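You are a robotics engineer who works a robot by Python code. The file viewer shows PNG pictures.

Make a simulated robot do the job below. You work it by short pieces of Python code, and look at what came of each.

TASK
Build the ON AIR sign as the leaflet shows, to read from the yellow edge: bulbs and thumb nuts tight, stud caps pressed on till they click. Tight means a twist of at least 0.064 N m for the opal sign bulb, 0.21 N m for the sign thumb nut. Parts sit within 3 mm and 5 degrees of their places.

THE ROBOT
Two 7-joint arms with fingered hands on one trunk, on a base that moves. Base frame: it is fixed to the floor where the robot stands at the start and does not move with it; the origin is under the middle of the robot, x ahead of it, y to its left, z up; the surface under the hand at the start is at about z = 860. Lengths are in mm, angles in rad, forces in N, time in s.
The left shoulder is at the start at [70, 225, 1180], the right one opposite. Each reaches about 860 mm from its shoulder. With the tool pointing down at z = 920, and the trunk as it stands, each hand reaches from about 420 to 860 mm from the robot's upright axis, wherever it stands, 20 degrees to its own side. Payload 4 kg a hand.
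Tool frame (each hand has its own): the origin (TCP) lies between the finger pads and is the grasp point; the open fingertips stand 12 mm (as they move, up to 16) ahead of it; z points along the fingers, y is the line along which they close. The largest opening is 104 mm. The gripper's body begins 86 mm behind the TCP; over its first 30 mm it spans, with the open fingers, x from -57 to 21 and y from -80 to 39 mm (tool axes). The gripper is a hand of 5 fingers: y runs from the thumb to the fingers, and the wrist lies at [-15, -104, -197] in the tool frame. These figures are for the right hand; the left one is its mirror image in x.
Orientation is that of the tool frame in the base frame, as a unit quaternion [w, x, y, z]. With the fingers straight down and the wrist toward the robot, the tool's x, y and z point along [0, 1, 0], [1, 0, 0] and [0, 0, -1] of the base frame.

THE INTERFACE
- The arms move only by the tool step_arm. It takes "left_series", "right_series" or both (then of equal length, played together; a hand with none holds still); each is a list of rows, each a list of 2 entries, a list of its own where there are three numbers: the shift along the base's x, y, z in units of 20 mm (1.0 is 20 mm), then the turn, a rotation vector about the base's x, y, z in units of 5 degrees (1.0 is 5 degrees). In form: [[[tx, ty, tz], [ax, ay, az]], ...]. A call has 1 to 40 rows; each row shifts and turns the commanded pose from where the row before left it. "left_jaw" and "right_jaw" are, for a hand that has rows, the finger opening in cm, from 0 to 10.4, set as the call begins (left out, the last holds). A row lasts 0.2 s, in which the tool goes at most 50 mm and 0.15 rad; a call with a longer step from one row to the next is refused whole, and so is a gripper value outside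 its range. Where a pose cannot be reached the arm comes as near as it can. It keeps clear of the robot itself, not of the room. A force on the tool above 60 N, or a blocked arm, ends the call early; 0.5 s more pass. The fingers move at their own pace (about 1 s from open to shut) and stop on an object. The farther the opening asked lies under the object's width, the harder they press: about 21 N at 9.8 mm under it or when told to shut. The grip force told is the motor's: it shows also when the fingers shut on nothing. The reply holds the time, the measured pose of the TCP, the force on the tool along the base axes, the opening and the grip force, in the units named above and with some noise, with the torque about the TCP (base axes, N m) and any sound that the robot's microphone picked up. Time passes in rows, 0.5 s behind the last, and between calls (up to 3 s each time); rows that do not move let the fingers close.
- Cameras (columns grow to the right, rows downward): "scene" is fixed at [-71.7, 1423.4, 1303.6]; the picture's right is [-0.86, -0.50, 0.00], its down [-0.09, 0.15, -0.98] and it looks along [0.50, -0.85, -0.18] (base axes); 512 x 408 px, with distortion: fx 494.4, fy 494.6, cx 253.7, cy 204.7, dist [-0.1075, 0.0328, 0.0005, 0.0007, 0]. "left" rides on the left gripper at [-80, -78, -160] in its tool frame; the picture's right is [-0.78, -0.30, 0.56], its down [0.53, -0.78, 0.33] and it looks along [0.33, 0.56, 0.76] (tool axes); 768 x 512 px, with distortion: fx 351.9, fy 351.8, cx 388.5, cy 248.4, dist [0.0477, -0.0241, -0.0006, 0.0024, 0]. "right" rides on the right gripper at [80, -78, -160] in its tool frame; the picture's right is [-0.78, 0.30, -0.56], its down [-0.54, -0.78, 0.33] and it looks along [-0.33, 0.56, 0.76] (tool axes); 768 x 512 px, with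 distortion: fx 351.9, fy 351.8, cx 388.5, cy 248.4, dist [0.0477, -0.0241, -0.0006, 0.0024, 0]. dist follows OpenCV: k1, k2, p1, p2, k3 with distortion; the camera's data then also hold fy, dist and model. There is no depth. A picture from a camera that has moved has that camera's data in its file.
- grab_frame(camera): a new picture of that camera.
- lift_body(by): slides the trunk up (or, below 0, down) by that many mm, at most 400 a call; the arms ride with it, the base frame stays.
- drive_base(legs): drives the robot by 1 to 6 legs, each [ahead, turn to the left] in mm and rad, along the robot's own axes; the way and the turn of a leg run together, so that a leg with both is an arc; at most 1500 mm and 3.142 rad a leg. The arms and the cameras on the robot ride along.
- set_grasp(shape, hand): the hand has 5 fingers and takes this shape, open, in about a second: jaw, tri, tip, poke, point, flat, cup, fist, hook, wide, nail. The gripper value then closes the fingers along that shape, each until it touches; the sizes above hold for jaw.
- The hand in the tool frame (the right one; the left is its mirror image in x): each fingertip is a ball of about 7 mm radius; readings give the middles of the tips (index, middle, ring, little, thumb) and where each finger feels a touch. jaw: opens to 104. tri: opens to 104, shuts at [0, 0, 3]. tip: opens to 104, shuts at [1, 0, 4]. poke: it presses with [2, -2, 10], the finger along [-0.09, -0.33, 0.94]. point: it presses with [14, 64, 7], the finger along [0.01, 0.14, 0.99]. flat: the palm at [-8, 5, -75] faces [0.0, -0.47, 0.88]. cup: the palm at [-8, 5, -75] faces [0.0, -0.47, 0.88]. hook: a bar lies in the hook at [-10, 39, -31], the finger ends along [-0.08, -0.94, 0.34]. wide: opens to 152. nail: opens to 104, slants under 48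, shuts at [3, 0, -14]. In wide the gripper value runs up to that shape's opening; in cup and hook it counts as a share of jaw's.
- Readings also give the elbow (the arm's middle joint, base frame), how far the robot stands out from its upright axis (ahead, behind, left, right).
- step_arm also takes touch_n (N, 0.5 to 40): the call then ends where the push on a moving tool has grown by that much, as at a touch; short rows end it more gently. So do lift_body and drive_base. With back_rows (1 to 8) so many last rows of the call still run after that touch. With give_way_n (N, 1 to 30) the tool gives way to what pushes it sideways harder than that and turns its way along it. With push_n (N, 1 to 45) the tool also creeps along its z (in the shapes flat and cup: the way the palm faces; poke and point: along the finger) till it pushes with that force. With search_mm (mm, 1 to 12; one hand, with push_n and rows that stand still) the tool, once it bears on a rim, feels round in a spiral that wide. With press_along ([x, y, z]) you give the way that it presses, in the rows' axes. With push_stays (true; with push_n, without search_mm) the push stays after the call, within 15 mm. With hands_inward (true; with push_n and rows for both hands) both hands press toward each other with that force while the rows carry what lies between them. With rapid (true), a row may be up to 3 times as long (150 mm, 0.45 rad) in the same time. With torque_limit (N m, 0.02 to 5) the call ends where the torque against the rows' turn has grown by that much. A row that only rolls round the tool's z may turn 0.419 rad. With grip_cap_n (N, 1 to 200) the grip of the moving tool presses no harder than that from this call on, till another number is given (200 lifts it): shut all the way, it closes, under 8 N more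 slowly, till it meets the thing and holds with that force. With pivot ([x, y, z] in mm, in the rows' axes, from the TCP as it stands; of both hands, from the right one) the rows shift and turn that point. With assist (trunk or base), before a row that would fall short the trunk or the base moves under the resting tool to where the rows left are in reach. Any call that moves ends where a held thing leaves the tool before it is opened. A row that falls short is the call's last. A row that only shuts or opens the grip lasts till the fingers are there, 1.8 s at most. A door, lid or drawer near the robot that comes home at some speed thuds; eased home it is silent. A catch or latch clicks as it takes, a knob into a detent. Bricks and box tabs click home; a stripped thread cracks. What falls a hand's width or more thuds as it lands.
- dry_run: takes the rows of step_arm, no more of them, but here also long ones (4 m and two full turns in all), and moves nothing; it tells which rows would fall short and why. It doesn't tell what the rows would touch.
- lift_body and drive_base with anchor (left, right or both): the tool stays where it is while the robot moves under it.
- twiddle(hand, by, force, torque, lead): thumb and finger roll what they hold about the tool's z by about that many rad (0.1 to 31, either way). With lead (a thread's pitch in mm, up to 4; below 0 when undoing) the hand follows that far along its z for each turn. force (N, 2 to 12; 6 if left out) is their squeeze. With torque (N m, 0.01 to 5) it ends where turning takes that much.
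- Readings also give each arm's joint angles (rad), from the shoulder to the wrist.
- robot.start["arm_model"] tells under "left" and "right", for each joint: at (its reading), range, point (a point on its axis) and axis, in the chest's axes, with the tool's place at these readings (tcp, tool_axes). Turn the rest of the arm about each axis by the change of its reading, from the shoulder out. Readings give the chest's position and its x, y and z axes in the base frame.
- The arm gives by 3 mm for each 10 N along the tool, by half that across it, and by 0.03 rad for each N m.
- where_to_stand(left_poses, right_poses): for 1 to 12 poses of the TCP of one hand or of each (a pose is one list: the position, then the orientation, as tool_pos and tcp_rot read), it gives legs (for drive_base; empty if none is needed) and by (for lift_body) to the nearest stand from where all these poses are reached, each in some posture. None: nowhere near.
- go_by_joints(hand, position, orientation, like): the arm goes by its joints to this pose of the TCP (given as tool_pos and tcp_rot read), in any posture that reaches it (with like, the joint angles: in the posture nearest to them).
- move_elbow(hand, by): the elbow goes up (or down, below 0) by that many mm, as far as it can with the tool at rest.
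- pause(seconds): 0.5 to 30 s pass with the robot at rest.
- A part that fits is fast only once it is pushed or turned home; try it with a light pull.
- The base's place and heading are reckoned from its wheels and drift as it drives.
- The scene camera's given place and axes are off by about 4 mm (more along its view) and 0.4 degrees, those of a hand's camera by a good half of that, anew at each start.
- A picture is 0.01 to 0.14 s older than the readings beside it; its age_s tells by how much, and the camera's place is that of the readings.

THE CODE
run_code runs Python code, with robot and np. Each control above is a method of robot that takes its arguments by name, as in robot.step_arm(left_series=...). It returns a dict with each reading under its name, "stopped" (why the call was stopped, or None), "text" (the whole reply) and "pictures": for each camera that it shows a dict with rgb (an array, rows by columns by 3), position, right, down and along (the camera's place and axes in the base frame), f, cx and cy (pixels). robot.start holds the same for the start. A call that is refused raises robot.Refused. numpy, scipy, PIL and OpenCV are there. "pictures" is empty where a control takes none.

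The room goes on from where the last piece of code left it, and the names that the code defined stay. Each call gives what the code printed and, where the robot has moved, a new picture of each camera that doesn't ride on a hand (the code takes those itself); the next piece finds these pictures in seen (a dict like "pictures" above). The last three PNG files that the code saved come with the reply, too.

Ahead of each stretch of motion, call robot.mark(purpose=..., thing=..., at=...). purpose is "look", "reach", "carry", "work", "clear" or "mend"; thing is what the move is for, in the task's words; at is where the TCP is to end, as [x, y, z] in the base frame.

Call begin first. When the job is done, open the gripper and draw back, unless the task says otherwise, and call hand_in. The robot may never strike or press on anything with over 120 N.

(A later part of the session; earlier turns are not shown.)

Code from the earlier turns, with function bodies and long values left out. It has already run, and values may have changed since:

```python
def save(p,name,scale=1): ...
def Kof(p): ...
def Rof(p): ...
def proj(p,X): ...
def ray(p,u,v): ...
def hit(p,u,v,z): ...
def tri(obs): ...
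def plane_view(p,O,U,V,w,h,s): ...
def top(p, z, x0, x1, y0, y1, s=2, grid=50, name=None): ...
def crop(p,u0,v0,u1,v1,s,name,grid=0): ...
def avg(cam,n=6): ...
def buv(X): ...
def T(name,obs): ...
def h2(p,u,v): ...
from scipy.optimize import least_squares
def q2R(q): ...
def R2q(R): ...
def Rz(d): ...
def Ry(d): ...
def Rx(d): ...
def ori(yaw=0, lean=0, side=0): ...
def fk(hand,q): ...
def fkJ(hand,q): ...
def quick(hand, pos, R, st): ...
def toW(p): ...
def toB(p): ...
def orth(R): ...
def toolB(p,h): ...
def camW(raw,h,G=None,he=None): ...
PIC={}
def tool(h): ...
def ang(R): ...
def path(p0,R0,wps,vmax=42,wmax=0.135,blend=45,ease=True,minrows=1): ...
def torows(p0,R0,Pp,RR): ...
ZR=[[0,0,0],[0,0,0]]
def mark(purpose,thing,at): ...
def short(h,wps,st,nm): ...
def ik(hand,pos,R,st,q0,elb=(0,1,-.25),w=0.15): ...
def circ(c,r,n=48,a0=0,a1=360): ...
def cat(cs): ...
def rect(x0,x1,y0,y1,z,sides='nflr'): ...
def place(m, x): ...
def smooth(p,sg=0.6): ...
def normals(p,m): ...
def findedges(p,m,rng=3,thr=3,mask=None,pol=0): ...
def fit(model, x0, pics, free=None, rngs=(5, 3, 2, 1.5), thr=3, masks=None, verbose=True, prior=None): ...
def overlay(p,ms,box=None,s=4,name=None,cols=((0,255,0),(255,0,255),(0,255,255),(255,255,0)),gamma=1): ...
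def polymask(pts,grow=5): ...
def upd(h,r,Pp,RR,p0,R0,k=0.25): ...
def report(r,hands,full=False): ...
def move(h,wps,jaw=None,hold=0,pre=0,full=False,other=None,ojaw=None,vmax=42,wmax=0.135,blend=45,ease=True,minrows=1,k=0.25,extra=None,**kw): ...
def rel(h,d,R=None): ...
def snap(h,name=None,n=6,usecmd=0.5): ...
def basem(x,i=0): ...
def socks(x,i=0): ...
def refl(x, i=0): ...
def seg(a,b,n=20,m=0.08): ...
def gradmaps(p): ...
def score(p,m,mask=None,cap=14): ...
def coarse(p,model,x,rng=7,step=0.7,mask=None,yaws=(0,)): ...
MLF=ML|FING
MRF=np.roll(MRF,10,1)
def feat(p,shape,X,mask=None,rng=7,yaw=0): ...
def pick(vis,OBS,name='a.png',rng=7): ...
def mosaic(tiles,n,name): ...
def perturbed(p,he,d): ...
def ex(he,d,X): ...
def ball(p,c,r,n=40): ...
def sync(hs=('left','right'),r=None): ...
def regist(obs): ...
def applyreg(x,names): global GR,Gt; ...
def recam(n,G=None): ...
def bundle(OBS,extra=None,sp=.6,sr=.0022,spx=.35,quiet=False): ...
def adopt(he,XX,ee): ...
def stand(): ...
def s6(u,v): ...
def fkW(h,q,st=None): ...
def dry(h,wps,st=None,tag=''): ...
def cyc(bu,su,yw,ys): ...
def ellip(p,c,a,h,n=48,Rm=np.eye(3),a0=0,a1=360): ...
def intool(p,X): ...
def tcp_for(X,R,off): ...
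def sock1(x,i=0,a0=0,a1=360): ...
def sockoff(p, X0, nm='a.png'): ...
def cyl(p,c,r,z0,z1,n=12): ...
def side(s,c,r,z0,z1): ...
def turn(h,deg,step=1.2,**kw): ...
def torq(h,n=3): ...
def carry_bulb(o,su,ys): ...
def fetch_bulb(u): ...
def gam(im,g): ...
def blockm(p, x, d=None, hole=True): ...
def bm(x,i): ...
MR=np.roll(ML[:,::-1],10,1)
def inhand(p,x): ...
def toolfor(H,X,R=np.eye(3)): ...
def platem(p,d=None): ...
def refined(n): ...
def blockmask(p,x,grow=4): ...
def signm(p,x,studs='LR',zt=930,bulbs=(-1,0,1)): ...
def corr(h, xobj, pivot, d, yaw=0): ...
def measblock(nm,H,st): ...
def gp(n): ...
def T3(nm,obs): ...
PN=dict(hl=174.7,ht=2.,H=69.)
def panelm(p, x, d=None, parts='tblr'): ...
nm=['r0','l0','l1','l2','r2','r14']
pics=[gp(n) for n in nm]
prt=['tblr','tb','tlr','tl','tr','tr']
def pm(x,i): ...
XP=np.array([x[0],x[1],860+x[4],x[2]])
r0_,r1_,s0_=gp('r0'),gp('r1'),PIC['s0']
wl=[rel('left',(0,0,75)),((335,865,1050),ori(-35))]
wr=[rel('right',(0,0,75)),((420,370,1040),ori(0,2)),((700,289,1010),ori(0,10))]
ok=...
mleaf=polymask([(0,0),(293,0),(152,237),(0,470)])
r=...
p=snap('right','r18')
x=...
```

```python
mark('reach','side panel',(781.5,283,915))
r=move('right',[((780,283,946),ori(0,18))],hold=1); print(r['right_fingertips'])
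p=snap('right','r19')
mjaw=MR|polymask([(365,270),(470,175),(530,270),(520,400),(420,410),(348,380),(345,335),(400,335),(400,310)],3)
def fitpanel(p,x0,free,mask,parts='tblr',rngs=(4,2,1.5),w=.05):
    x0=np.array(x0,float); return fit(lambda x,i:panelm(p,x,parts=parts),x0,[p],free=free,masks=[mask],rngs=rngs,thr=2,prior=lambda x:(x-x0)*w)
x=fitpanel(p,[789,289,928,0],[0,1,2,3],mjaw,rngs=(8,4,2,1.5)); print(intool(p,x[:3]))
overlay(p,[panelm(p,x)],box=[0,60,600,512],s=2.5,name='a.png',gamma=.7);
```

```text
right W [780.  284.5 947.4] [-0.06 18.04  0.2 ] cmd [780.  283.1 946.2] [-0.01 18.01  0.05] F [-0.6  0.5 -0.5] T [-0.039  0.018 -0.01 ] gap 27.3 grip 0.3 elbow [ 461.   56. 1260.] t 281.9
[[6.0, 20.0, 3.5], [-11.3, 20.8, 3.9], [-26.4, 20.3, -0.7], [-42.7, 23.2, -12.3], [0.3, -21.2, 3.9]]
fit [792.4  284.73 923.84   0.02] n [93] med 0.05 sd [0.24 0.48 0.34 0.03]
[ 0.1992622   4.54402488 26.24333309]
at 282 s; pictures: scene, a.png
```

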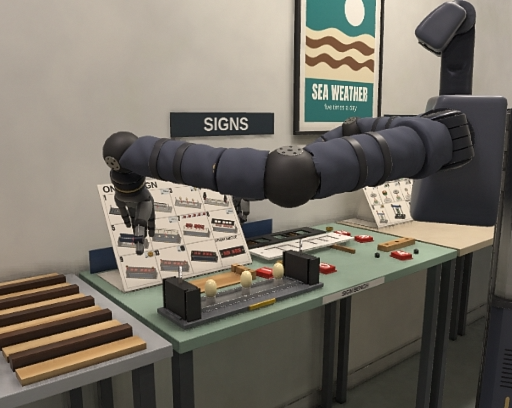

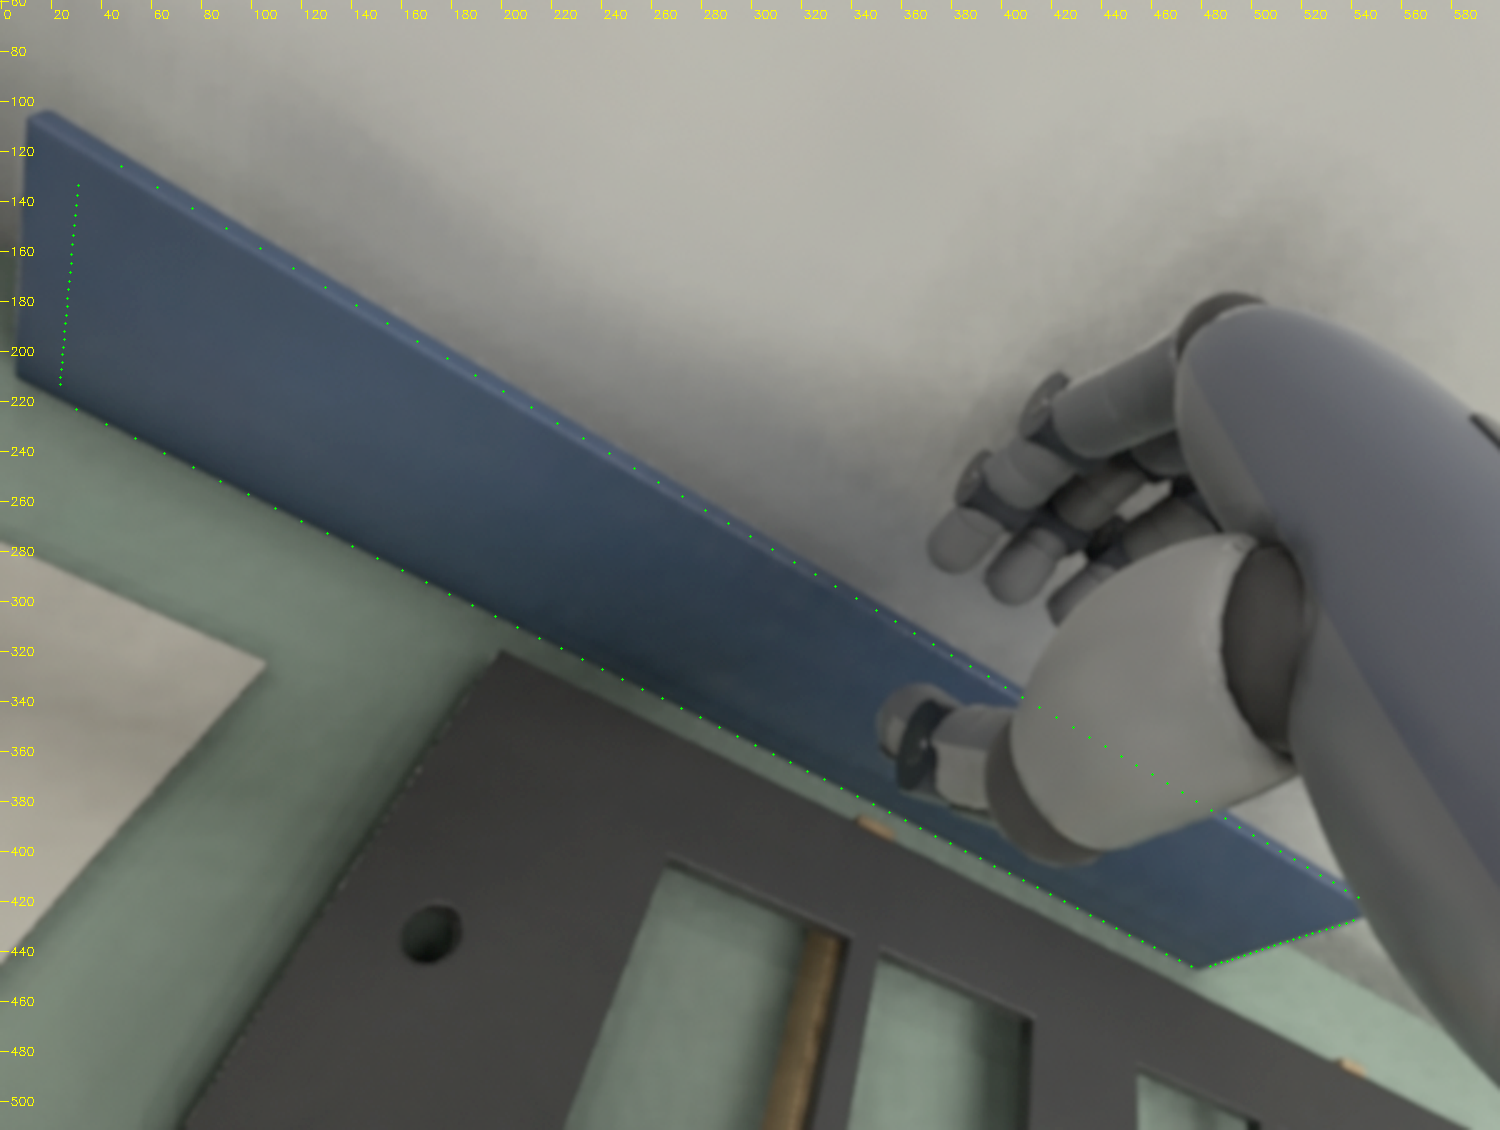

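```python
def panelm(p,x,d=None,parts='tTblr'):
    d=d or PN; hl,ht,H=d['hl'],d['ht'],d['H']
    R=Rz(x[3])@(Ry(x[4])@Rx(x[5]) if len(x)>5 else np.eye(3)); c=R.T@(p['position']-np.array(x[:3])); s=np.sign(c[0]); cs=[]
    if 't' in parts: cs.append(seg((-s*ht,-hl,0),(-s*ht,hl,0),60,.01))
    if 'T' in parts: cs.append(seg((s*ht,40,0),(s*ht,hl,0),24,.02))
    if 'b' in parts: cs.append(seg((s*ht,-hl,-H),(s*ht,hl,-H),60,.01))
    for k,e in (('l',1),('r',-1)):
        if k in parts: xx=-s*ht if c[1]*e>hl else s*ht; cs.append(seg((xx,e*hl,0),(xx,e*hl,-H),24))
    return place(cat(cs),x)
def pcorn(x,d=None):
    d=d or PN; hl,ht,H=d['hl'],d['ht'],d['H']
    P_=np.array([[ht,hl,0],[-ht,hl,0],[-ht,hl,-H],[-ht,-hl,-H],[-ht,-hl,0],[ht,-hl,0]]); return place((P_,P_),x)[0]
uv=np.array([(19.5,103),(10.5,107),(5.5,210.5),(479,447.5)])
s_=least_squares(lambda x:np.r_[(proj(p,pcorn([x[0],x[1],860+x[4],x[2]],dict(hl=x[3],H=x[4],ht=x[5]))[:4])-uv).ravel(),x[2]*3],[789,289,0,174,68,2]); print(s_.x,s_.fun)
def pm(x,i): return panelm(p,[x[0],x[1],x[6]+x[4],x[2]],dict(hl=x[3],H=x[4],ht=x[5]))
x=fit(pm,[*s_.x,860],[p],free=range(6),masks=[mjaw],rngs=(1.5,1.2),thr=1.2)
overlay(p,[pm(x,0)],box=[0,60,600,512],s=2.5,name='a.png',gamma=.7);
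```

```text
[790.63180118 289.90853114   0.04357509 175.48664062  68.65170554   2.15188295] [ 0.08691155  0.22549023 -0.08516763 -0.22092553  0.01359626 -0.02865232 -0.02385889  0.04644287  0.13072526]
fit [790.7  290.07   0.01 175.27  68.2    2.32 860.  ] n [149] med 0.06 sd [0.07 0.16 0.03 0.14 0.1  0.05]
at 282 s; pictures: a.png
```

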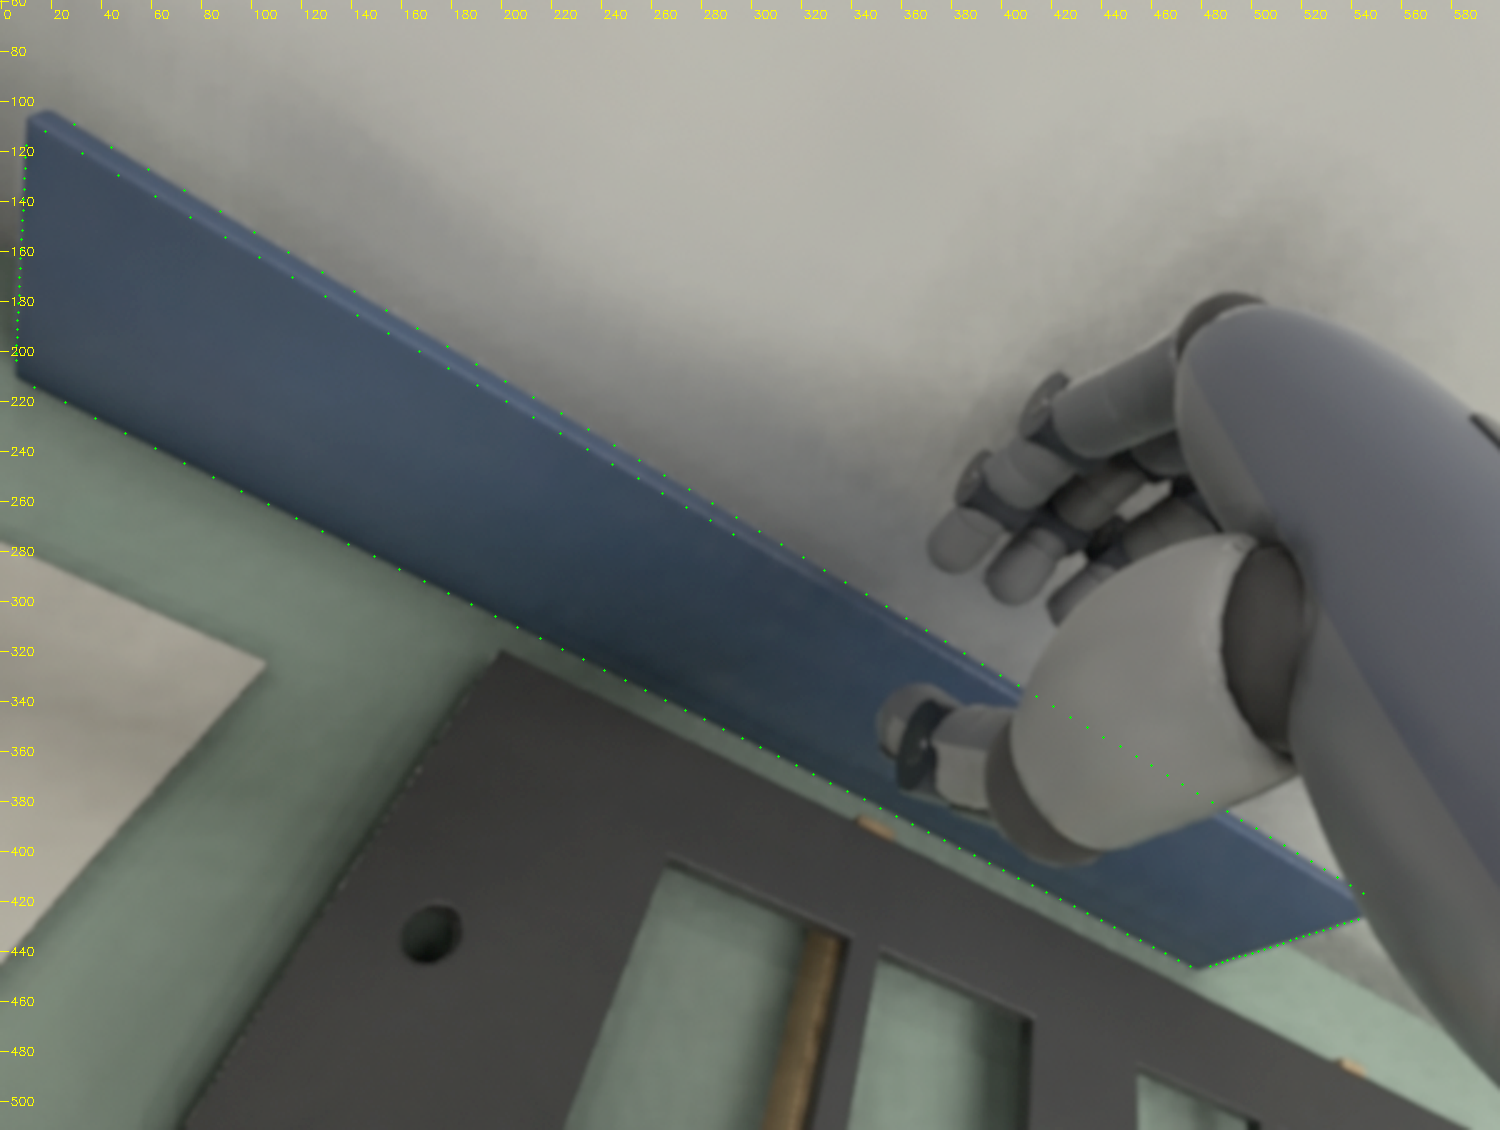

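```python
PN.update(hl=174.4,H=67.9,ht=2.25)
r=move('right',[((783.3,285,940),ori(0,18)),((783.3,285,914),ori(0,18))],vmax=5,blend=0,ease=False,touch_n=2.5)
if not 'stopped in' in r['text']:
    r=move('right',[((779,285,914),ori(0,18))],jaw=0,minrows=2,pre=1,hold=2); print(r['right_fingertips'])
    p=snap('right','r20'); overlay(p,[],box=[0,60,600,512],s=2.5,name='a.png',gamma=.7)
```

```text
right W [784.2 285.2 913. ] [-0.1  17.85  0.21] cmd [783.3 284.8 913.8] [-0.02 17.96  0.05] F [ 0.3  0.5 -0.9] T [ 0.066  0.025 -0.01 ] gap 27.2 grip 0.2 elbow [ 459.   64. 1238.] t 283.7
   right_touch: [[6.7, 0.0, 3.9], [-11.5, -1.3, 2.5], [-27.2, -3.2, 0.1], [-41.8, -3.8, -13.4], [-0.4, -4.5, 2.7]]
right W [779.9 285.6 913.8] [-0.02 17.89  0.18] cmd [779.2 284.9 913.8] [-0.   17.97  0.05] F [ 0.1 -0.6 -0.7] T [ 0.044 -0.005  0.08 ] gap 0.2 grip 21.4 elbow [ 460.   65. 1239.] t 285.9
[[6.7, 3.8, 4.4], [-10.9, 3.7, 2.0], [-28.2, 2.2, 0.2], [-43.1, 2.1, -13.2], [0.8, -10.9, 1.8]]
at 286 s; pictures: scene, a.png
```

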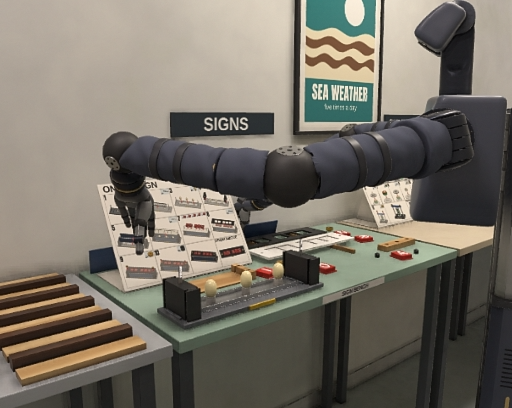

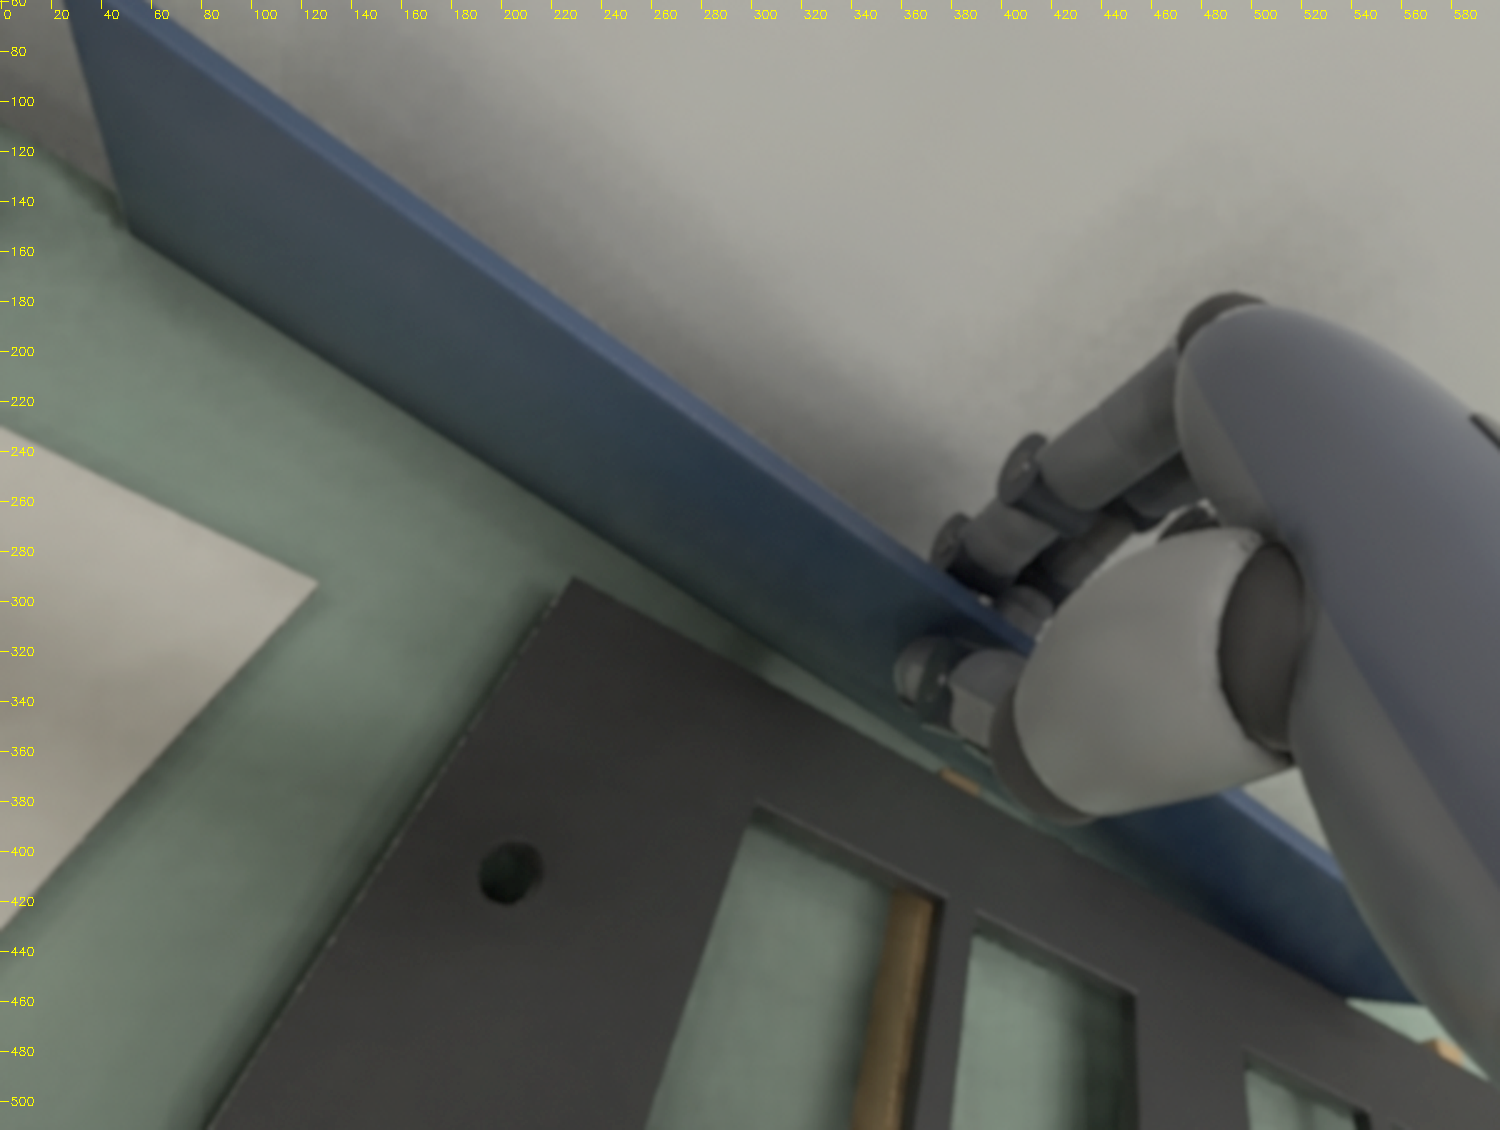

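```python
p=PIC['r20']
mjaw=MR|polymask([(370,270),(470,175),(530,270),(520,400),(420,395),(356,345),(354,312),(400,312)],3)
def lineres(p,A,B,uv):
    a,b=[ray(p,*proj(p,X)[0]) for X in (A,B)]; n=np.cross(a,b); n/=np.linalg.norm(n); return ray(p,*uv)@n*352
def f(x):
    c=pcorn(x); n=lambda A,B:(lambda v:v/np.linalg.norm(v))(np.cross(A-p['position'],B-p['position']))
    return np.r_[proj(p,c[2])[0]-[51,152],[352*ray(p,*w)@n(c[1],c[2]) for w in [(27,62)]],[352*ray(p,*w)@n(c[0],c[5]) for w in [(58,61),(200,163),(370,283),(530,400)]],[352*ray(p,*w)@n(c[2],c[3]) for w in [(200,254),(540,460)]],(c[3][2]-860)*.3,(c[2][2]-860)*.3,(x[1]-289.5)*.2]
s_=least_squares(f,[775,289,926,-5,-15,0]); print(s_.x,np.round(s_.fun,1))
def fitpanel(p,x0,free,mask,parts='tTblr',rngs=(4,2,1.5),w=.05):
    x0=np.array(x0,float); return fit(lambda x,i:panelm(p,x,parts=parts),x0,[p],free=free,masks=[mask],rngs=rngs,thr=1.5,prior=lambda x:(x-x0)*w)
x=fitpanel(p,s_.x,range(6),mjaw,rngs=(2,1.5),parts='tTbl',w=.3); HP=inhand(p,x); print(np.round(pcorn(x),1))
overlay(p,[panelm(p,x)],box=[0,0,600,512],s=2.3,name='a.png',gamma=.7);
```

```text
[777.35101347 286.73384498 924.57502901  -3.56602441 -16.70639378   1.1114846 ] [-1.   1.8 -0.4 -0.5  0.  -0.4  1.6  4.3 -2.6 -1.3  0.6 -0.6]
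fit [776.57 286.63 924.9   -3.81 -16.55   1.39] n [112] med 0.41 sd [1.2  0.96 1.09 0.18 0.26 0.29]
  in tool [  1.11   0.22 -11.6 ] rel. angles [-3.59  1.29  0.05]
[[789.1 460.5 929.6]
 [784.8 460.8 928.3]
 [804.2 461.2 863.2]
 [783.4 113.1 855.1]
 [764.  112.7 920.2]
 [768.3 112.4 921.5]]
at 286 s; pictures: a.png
```

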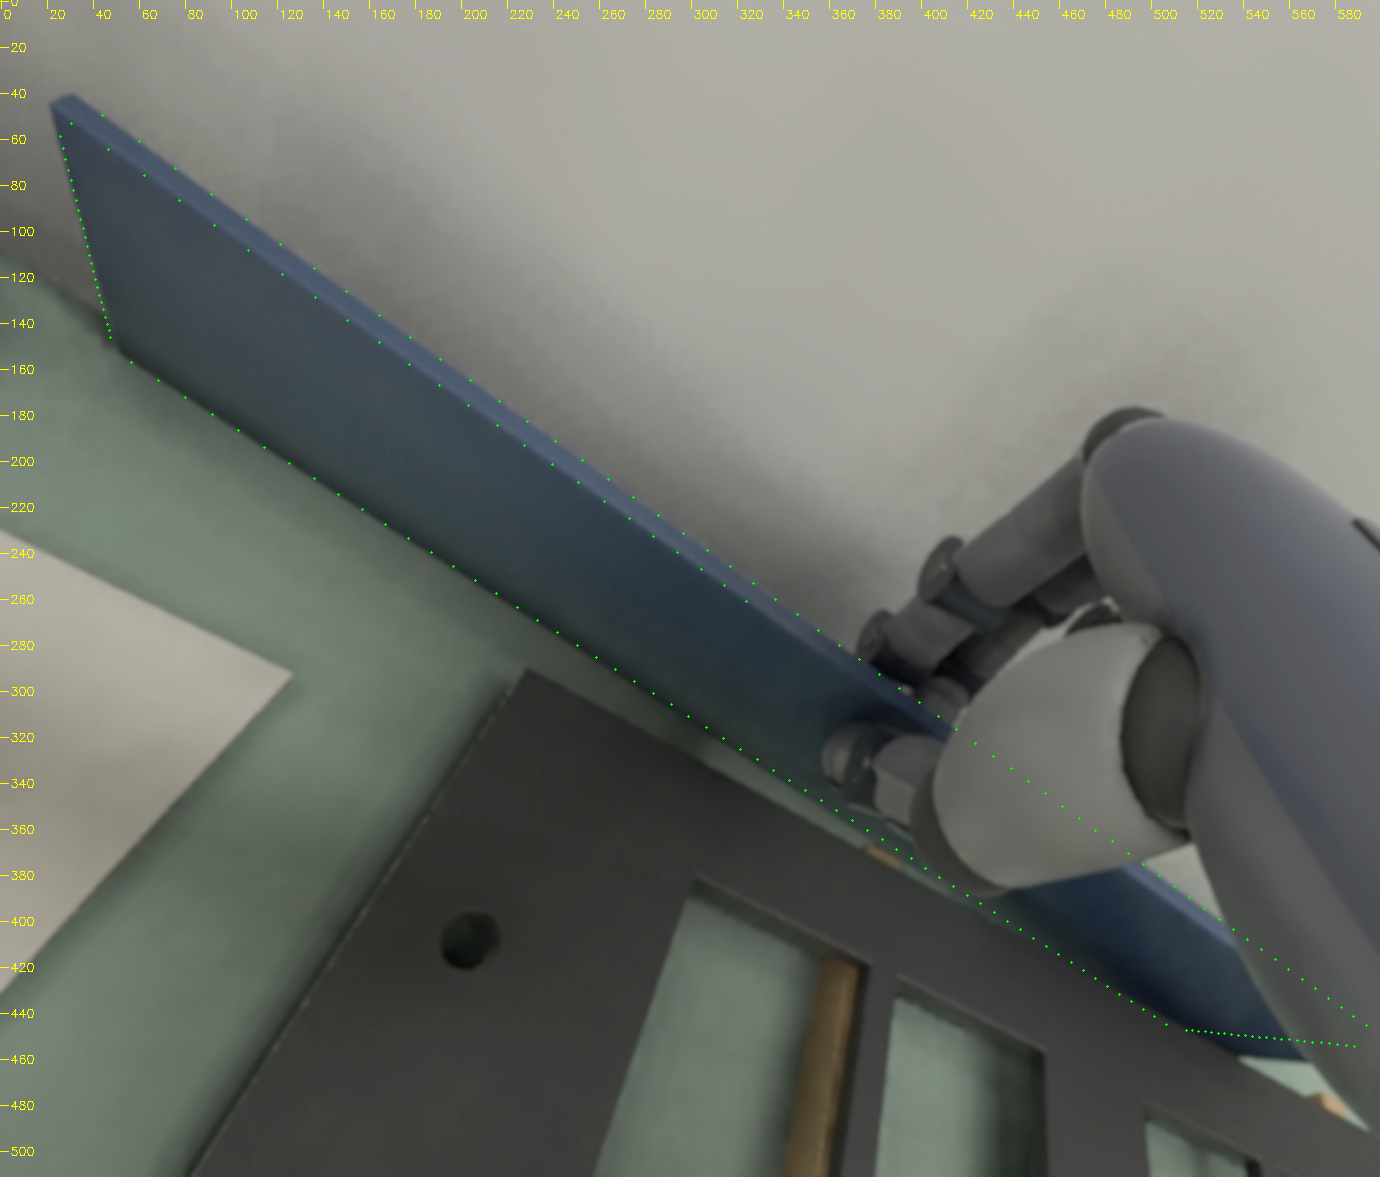

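```python
mark('carry','side panel',(740,190,985))
wp=[((779,285,945),ori(1,18)),((772,200,975),ori(4,14)),((740,185,990),ori(4,10))]
r=move('right',wp,vmax=30,blend=15,hold=1); print(r['right_fingertips'])
p=snap('right','r21'); overlay(p,[],box=[0,0,640,512],s=2.3,name='a.png',gamma=.7);
```

```text
right_touch: [[4.8, 1.3, 4.2], [-8.1, -1.5, 1.9], [-25.6, -5.0, -0.1], -, [-0.2, -5.1, 2.6]]
right W [739.  186.2 989.9] [ 3.78 10.21 -0.14] cmd [739.8 185.3 990. ] [ 3.95 10.05 -0.03] F [ 0.2  0.1 -1.5] T [-0.023  0.034  0.03 ] gap 0.2 grip 20.6 elbow [ 428.  -66. 1288.] t 287.9
[[4.8, 4.6, 4.3], [-10.6, 4.1, 2.3], [-27.4, -0.1, 0.1], [-42.0, 0.4, -13.0], [-0.1, -9.3, 1.7]]
at 288 s; pictures: scene, a.png
```

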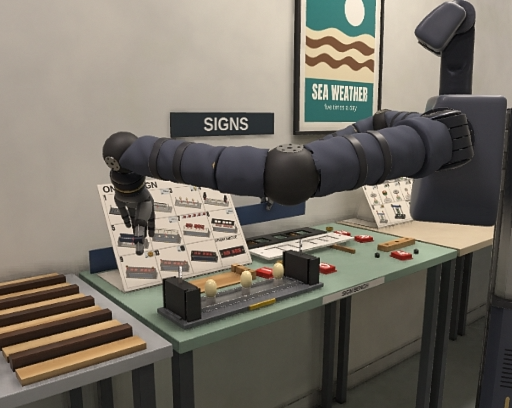

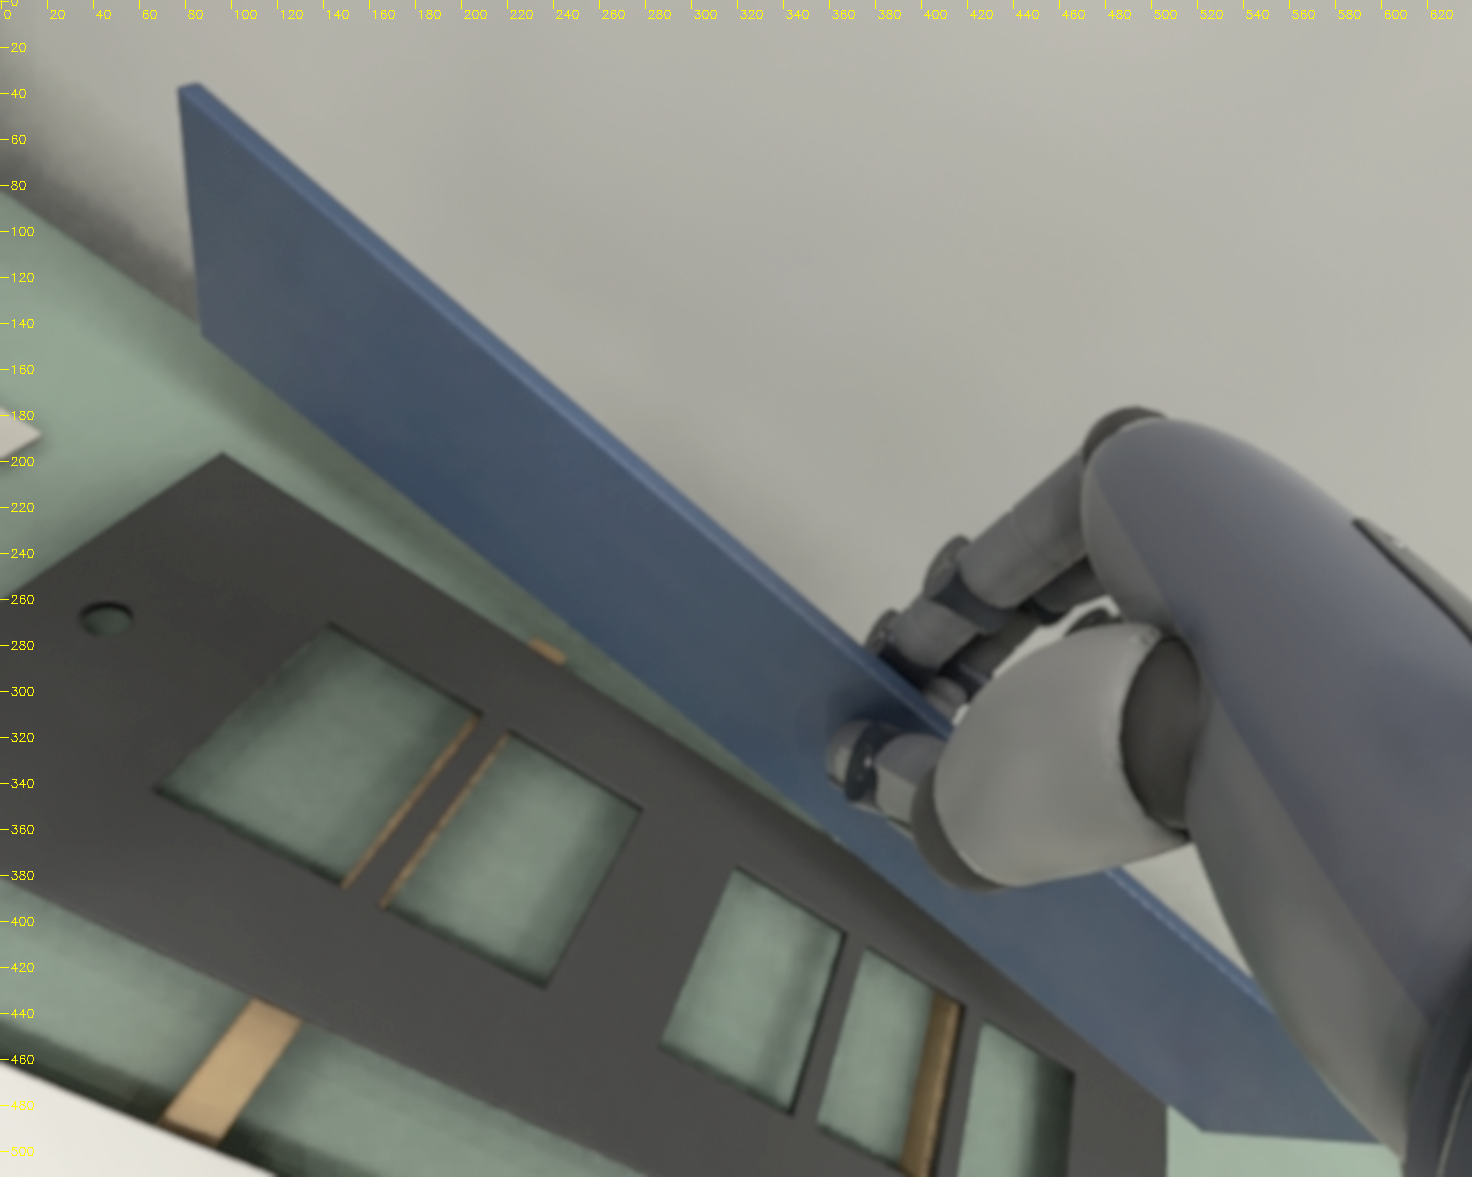

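```python
p=PIC['r21']
uv=np.array([(85.5,35),(76.5,37.5),(87.3,145.5),(523,491.5)])
x0=np.array([738,190,1000,-7,-8,1.])
s_=least_squares(lambda x:np.r_[(proj(p,pcorn(x)[:4])-uv).ravel(),(x-x0)*.02],x0); print(s_.x,np.round(s_.fun,1))
x=fitpanel(p,s_.x,range(6),mjaw,rngs=(3,2,1.5),w=.02); HP=inhand(p,x); print(np.round(pcorn(x),1))
overlay(p,[panelm(p,x)],box=[0,0,640,512],s=2.3,name='a.png',gamma=.7);
print(ang(toolfor(HP,[381,596,1000])[1]))
```

```text
[ 738.15894105  193.53424146 1004.30621612   -8.33189198   -4.38574942   -3.27121344] [ 0.7  0.4 -0.6  0.1 -0.3 -0.7  0.2  0.   0.   0.1  0.1 -0.   0.1 -0.1]
fit [ 738.16  193.53 1238.85   -8.33   -4.39   -3.27] n [140] med 0.0 sd [25. 25.  0. 25. 25. 25.]
  in tool [   6.79   43.82 -245.11] rel. angles [-12.15   5.63  -5.28]
[[ 766.4  365.4 1229.1]
 [ 761.9  366.  1228.8]
 [ 766.5  361.4 1161.2]
 [ 714.5   17.1 1181. ]
 [ 710.    21.7 1248.6]
 [ 714.4   21.  1248.9]]
[12.12  6.61  3.98]
at 288 s; pictures: a.png
```

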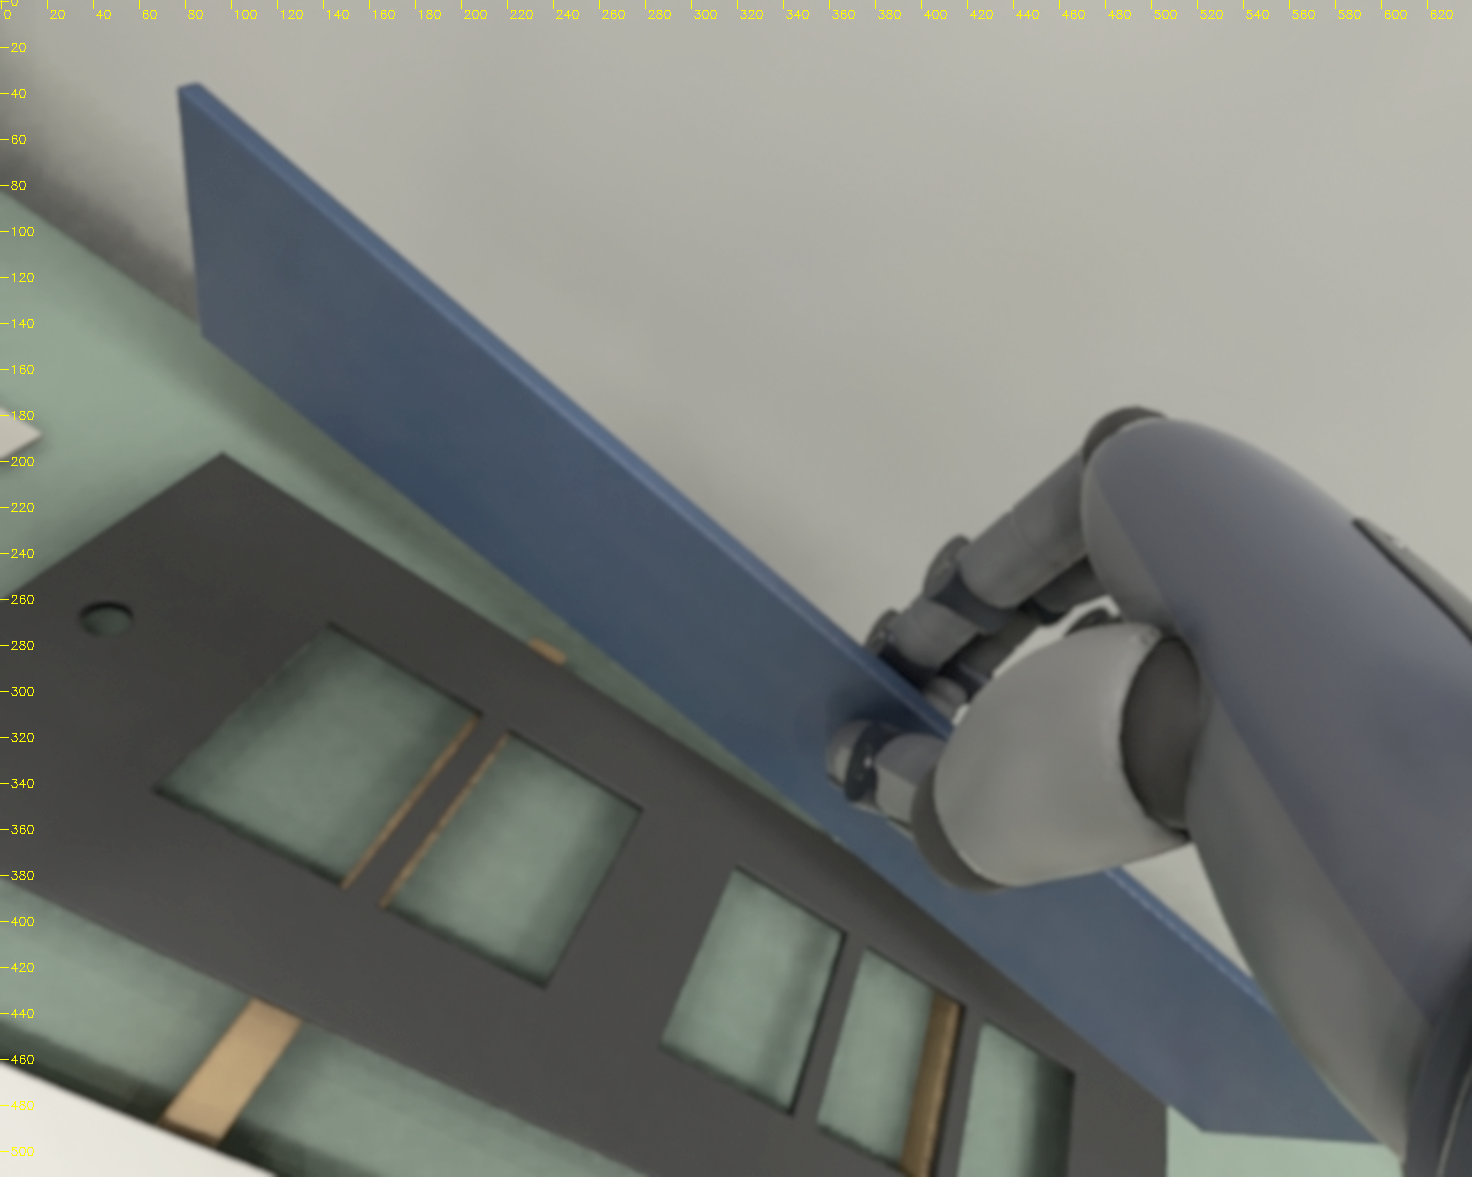

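```python
XP=s_.x.copy()
HP=inhand(PIC['r21'],XP)
p=snap('right','r22')
overlay(p,[panelm(p,XP)],[0,0,768,512],2,'a.png',gamma=0.7)
print(toolfor(HP,[381.7,596,1020]), ang(toolfor(HP,[381.7,596,1020])[1]))
save(PIC['l17'],'b.png',2)
```

```text
in tool [  7.35   2.23 -14.28] rel. angles [-12.15   5.63  -5.28]
(array([ 382.47246708,  589.69436368, 1005.08507647]), array([[-0.20946417,  0.97288454,  0.09808379],
       [ 0.97534667,  0.20075657,  0.09162794],
       [ 0.06945244,  0.11485846, -0.990951  ]])) [12.12  6.61  3.98]
at 288 s; pictures: a.png, b.png
```

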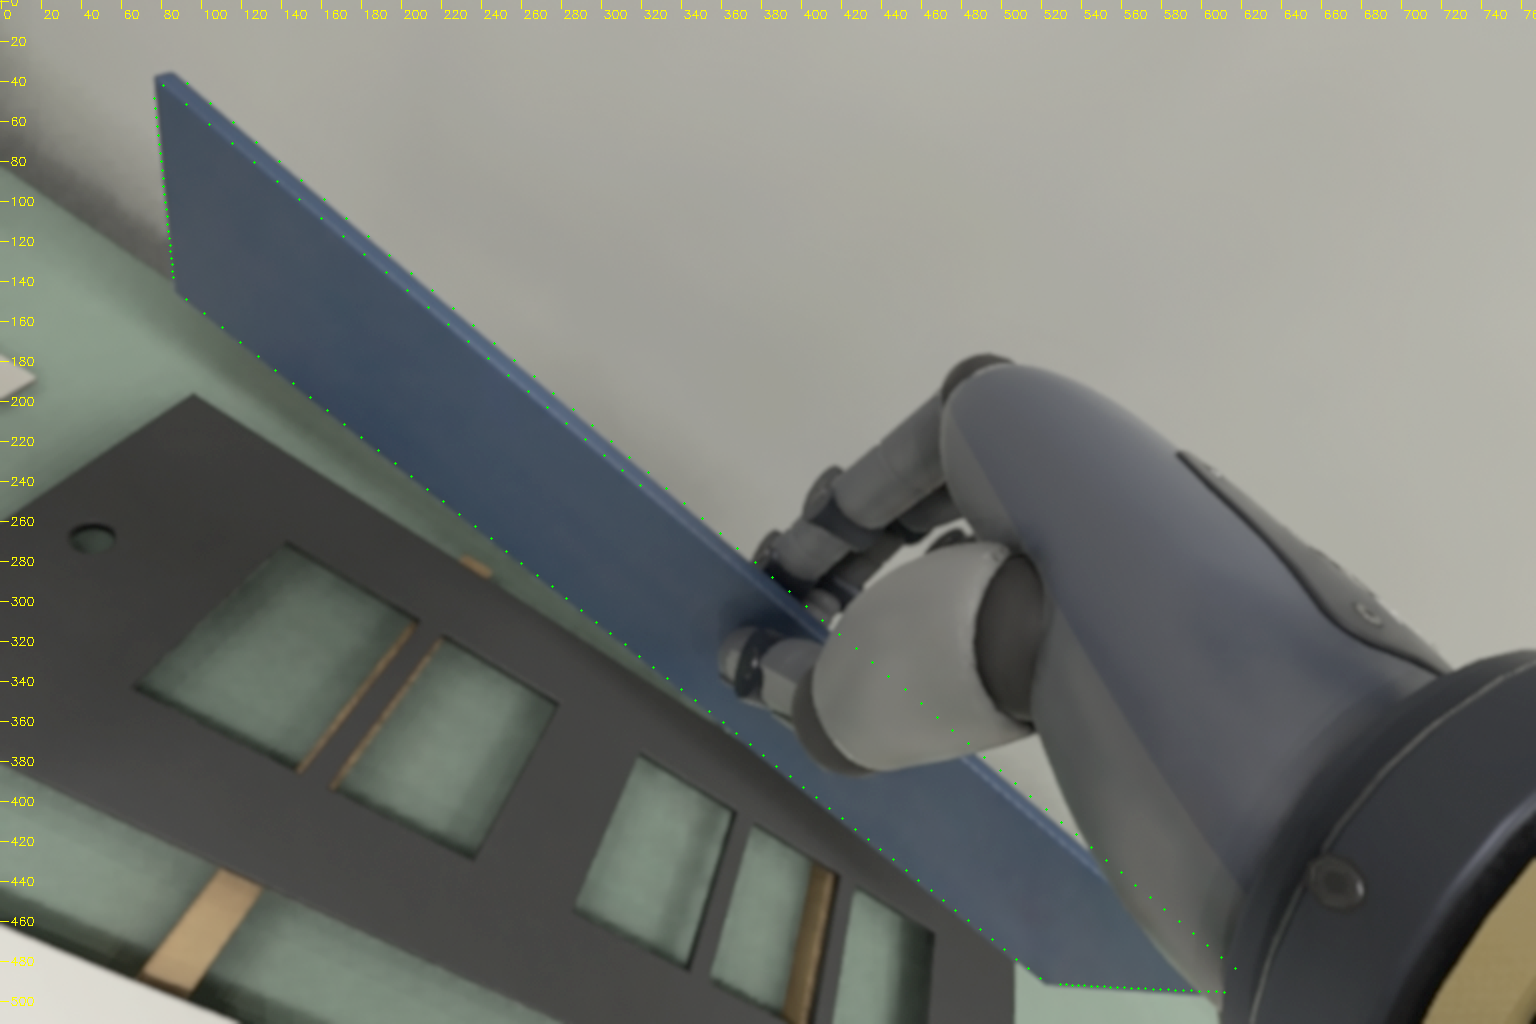

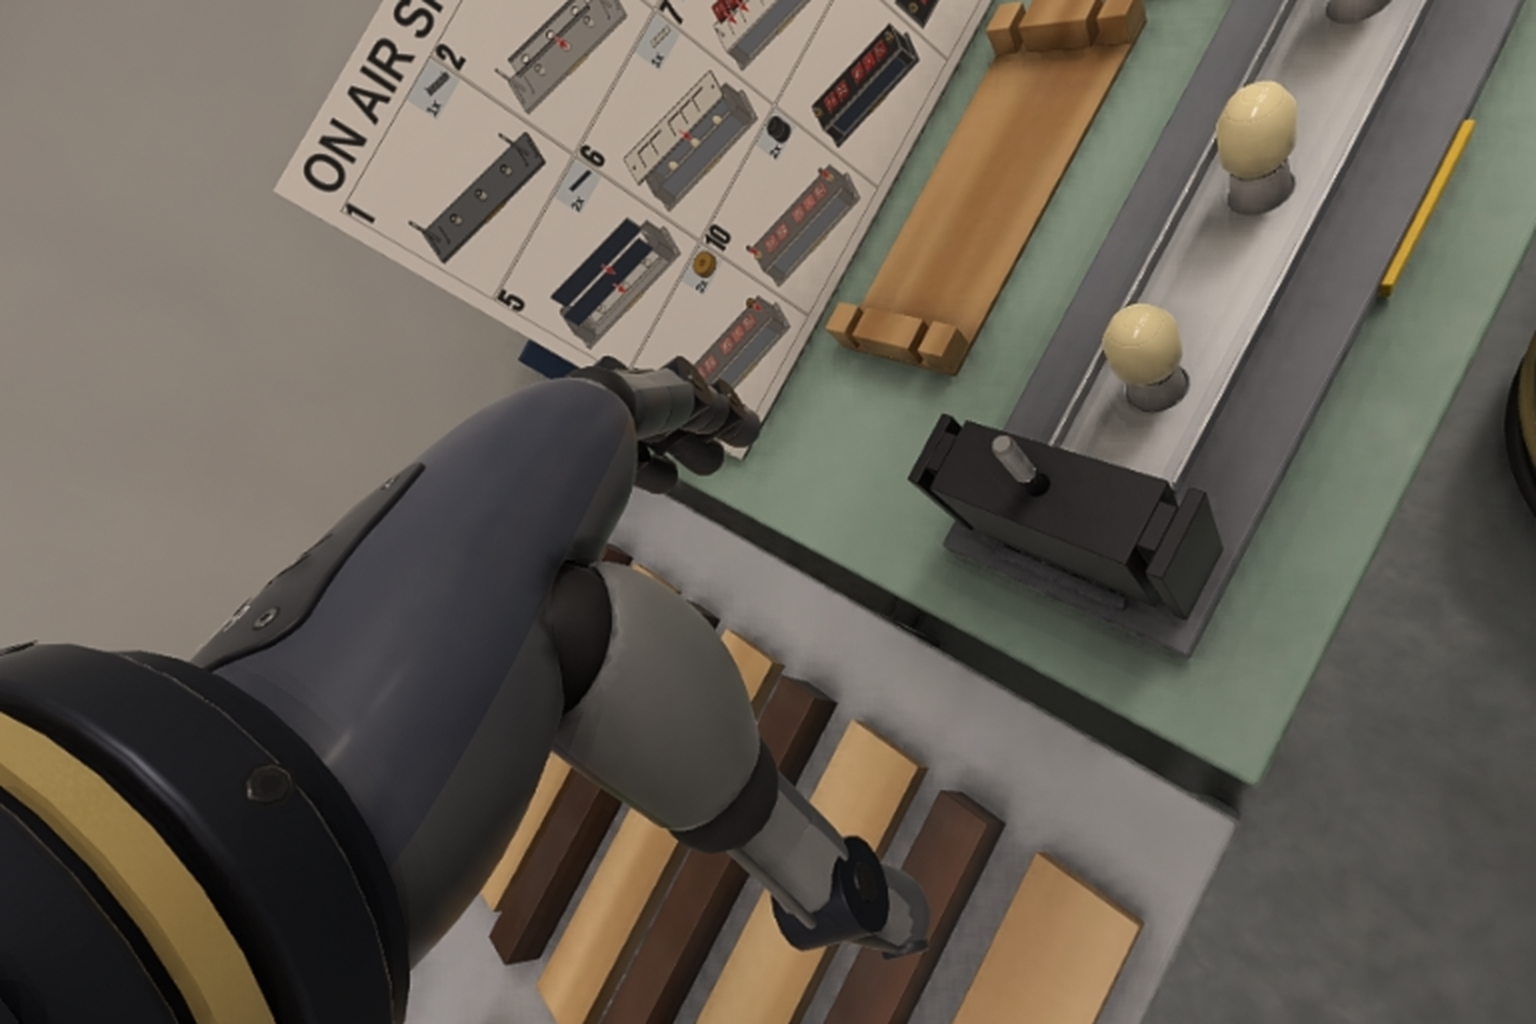

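```python
Ph,Rh=toolfor(HP,[381.7,596,1032])
wps=[((600,180,1030),ori(9,8,3)),((440,400,1035),Rh),((Ph[0]+8,560,1028),Rh),(Ph,Rh)]
if dry('right',wps):
    mark('carry','first blue side panel',Ph)
    r=move('right',wps,vmax=32,hold=1)
    p=snap('right','r23'); q=snap('left','l18'); s=snap('scene','s9')
    X0=p['tp']+p['tR']@HP[0] if 'tp' in p else None
    print(p.keys(),X0)
    save(p,'a.png',2); save(q,'b.png',2); save(s,'c.png',2)
```

```text
right every row is in reach
   right_touch: [[5.7, 0.9, 4.2], [-9.8, -0.8, 2.9], [-25.9, -4.7, -0.9], -, [-0.4, -5.0, 2.7]]
right W [ 381.   591.4 1016.8] [12.18  6.69  3.66] cmd [ 382.1  590.  1017. ] [12.14  6.63  3.9 ] F [ 0.1 -0.3 -0.8] T [-0.007  0.019  0.01 ] gap 0.1 grip 21.6 elbow [ 395.  265. 1266.] t 292.6
dict_keys(['position', 'right', 'down', 'along', 'f', 'cx', 'cy', 'fy', 'dist', 'model', 'age_s', 'rgb', 'tp', 'tR', 'raw', 'h', 'G', 'cmd', 'tips']) [ 380.13915052  597.73410193 1031.69518825]
at 293 s; pictures: scene, a.png, b.png, c.png
```

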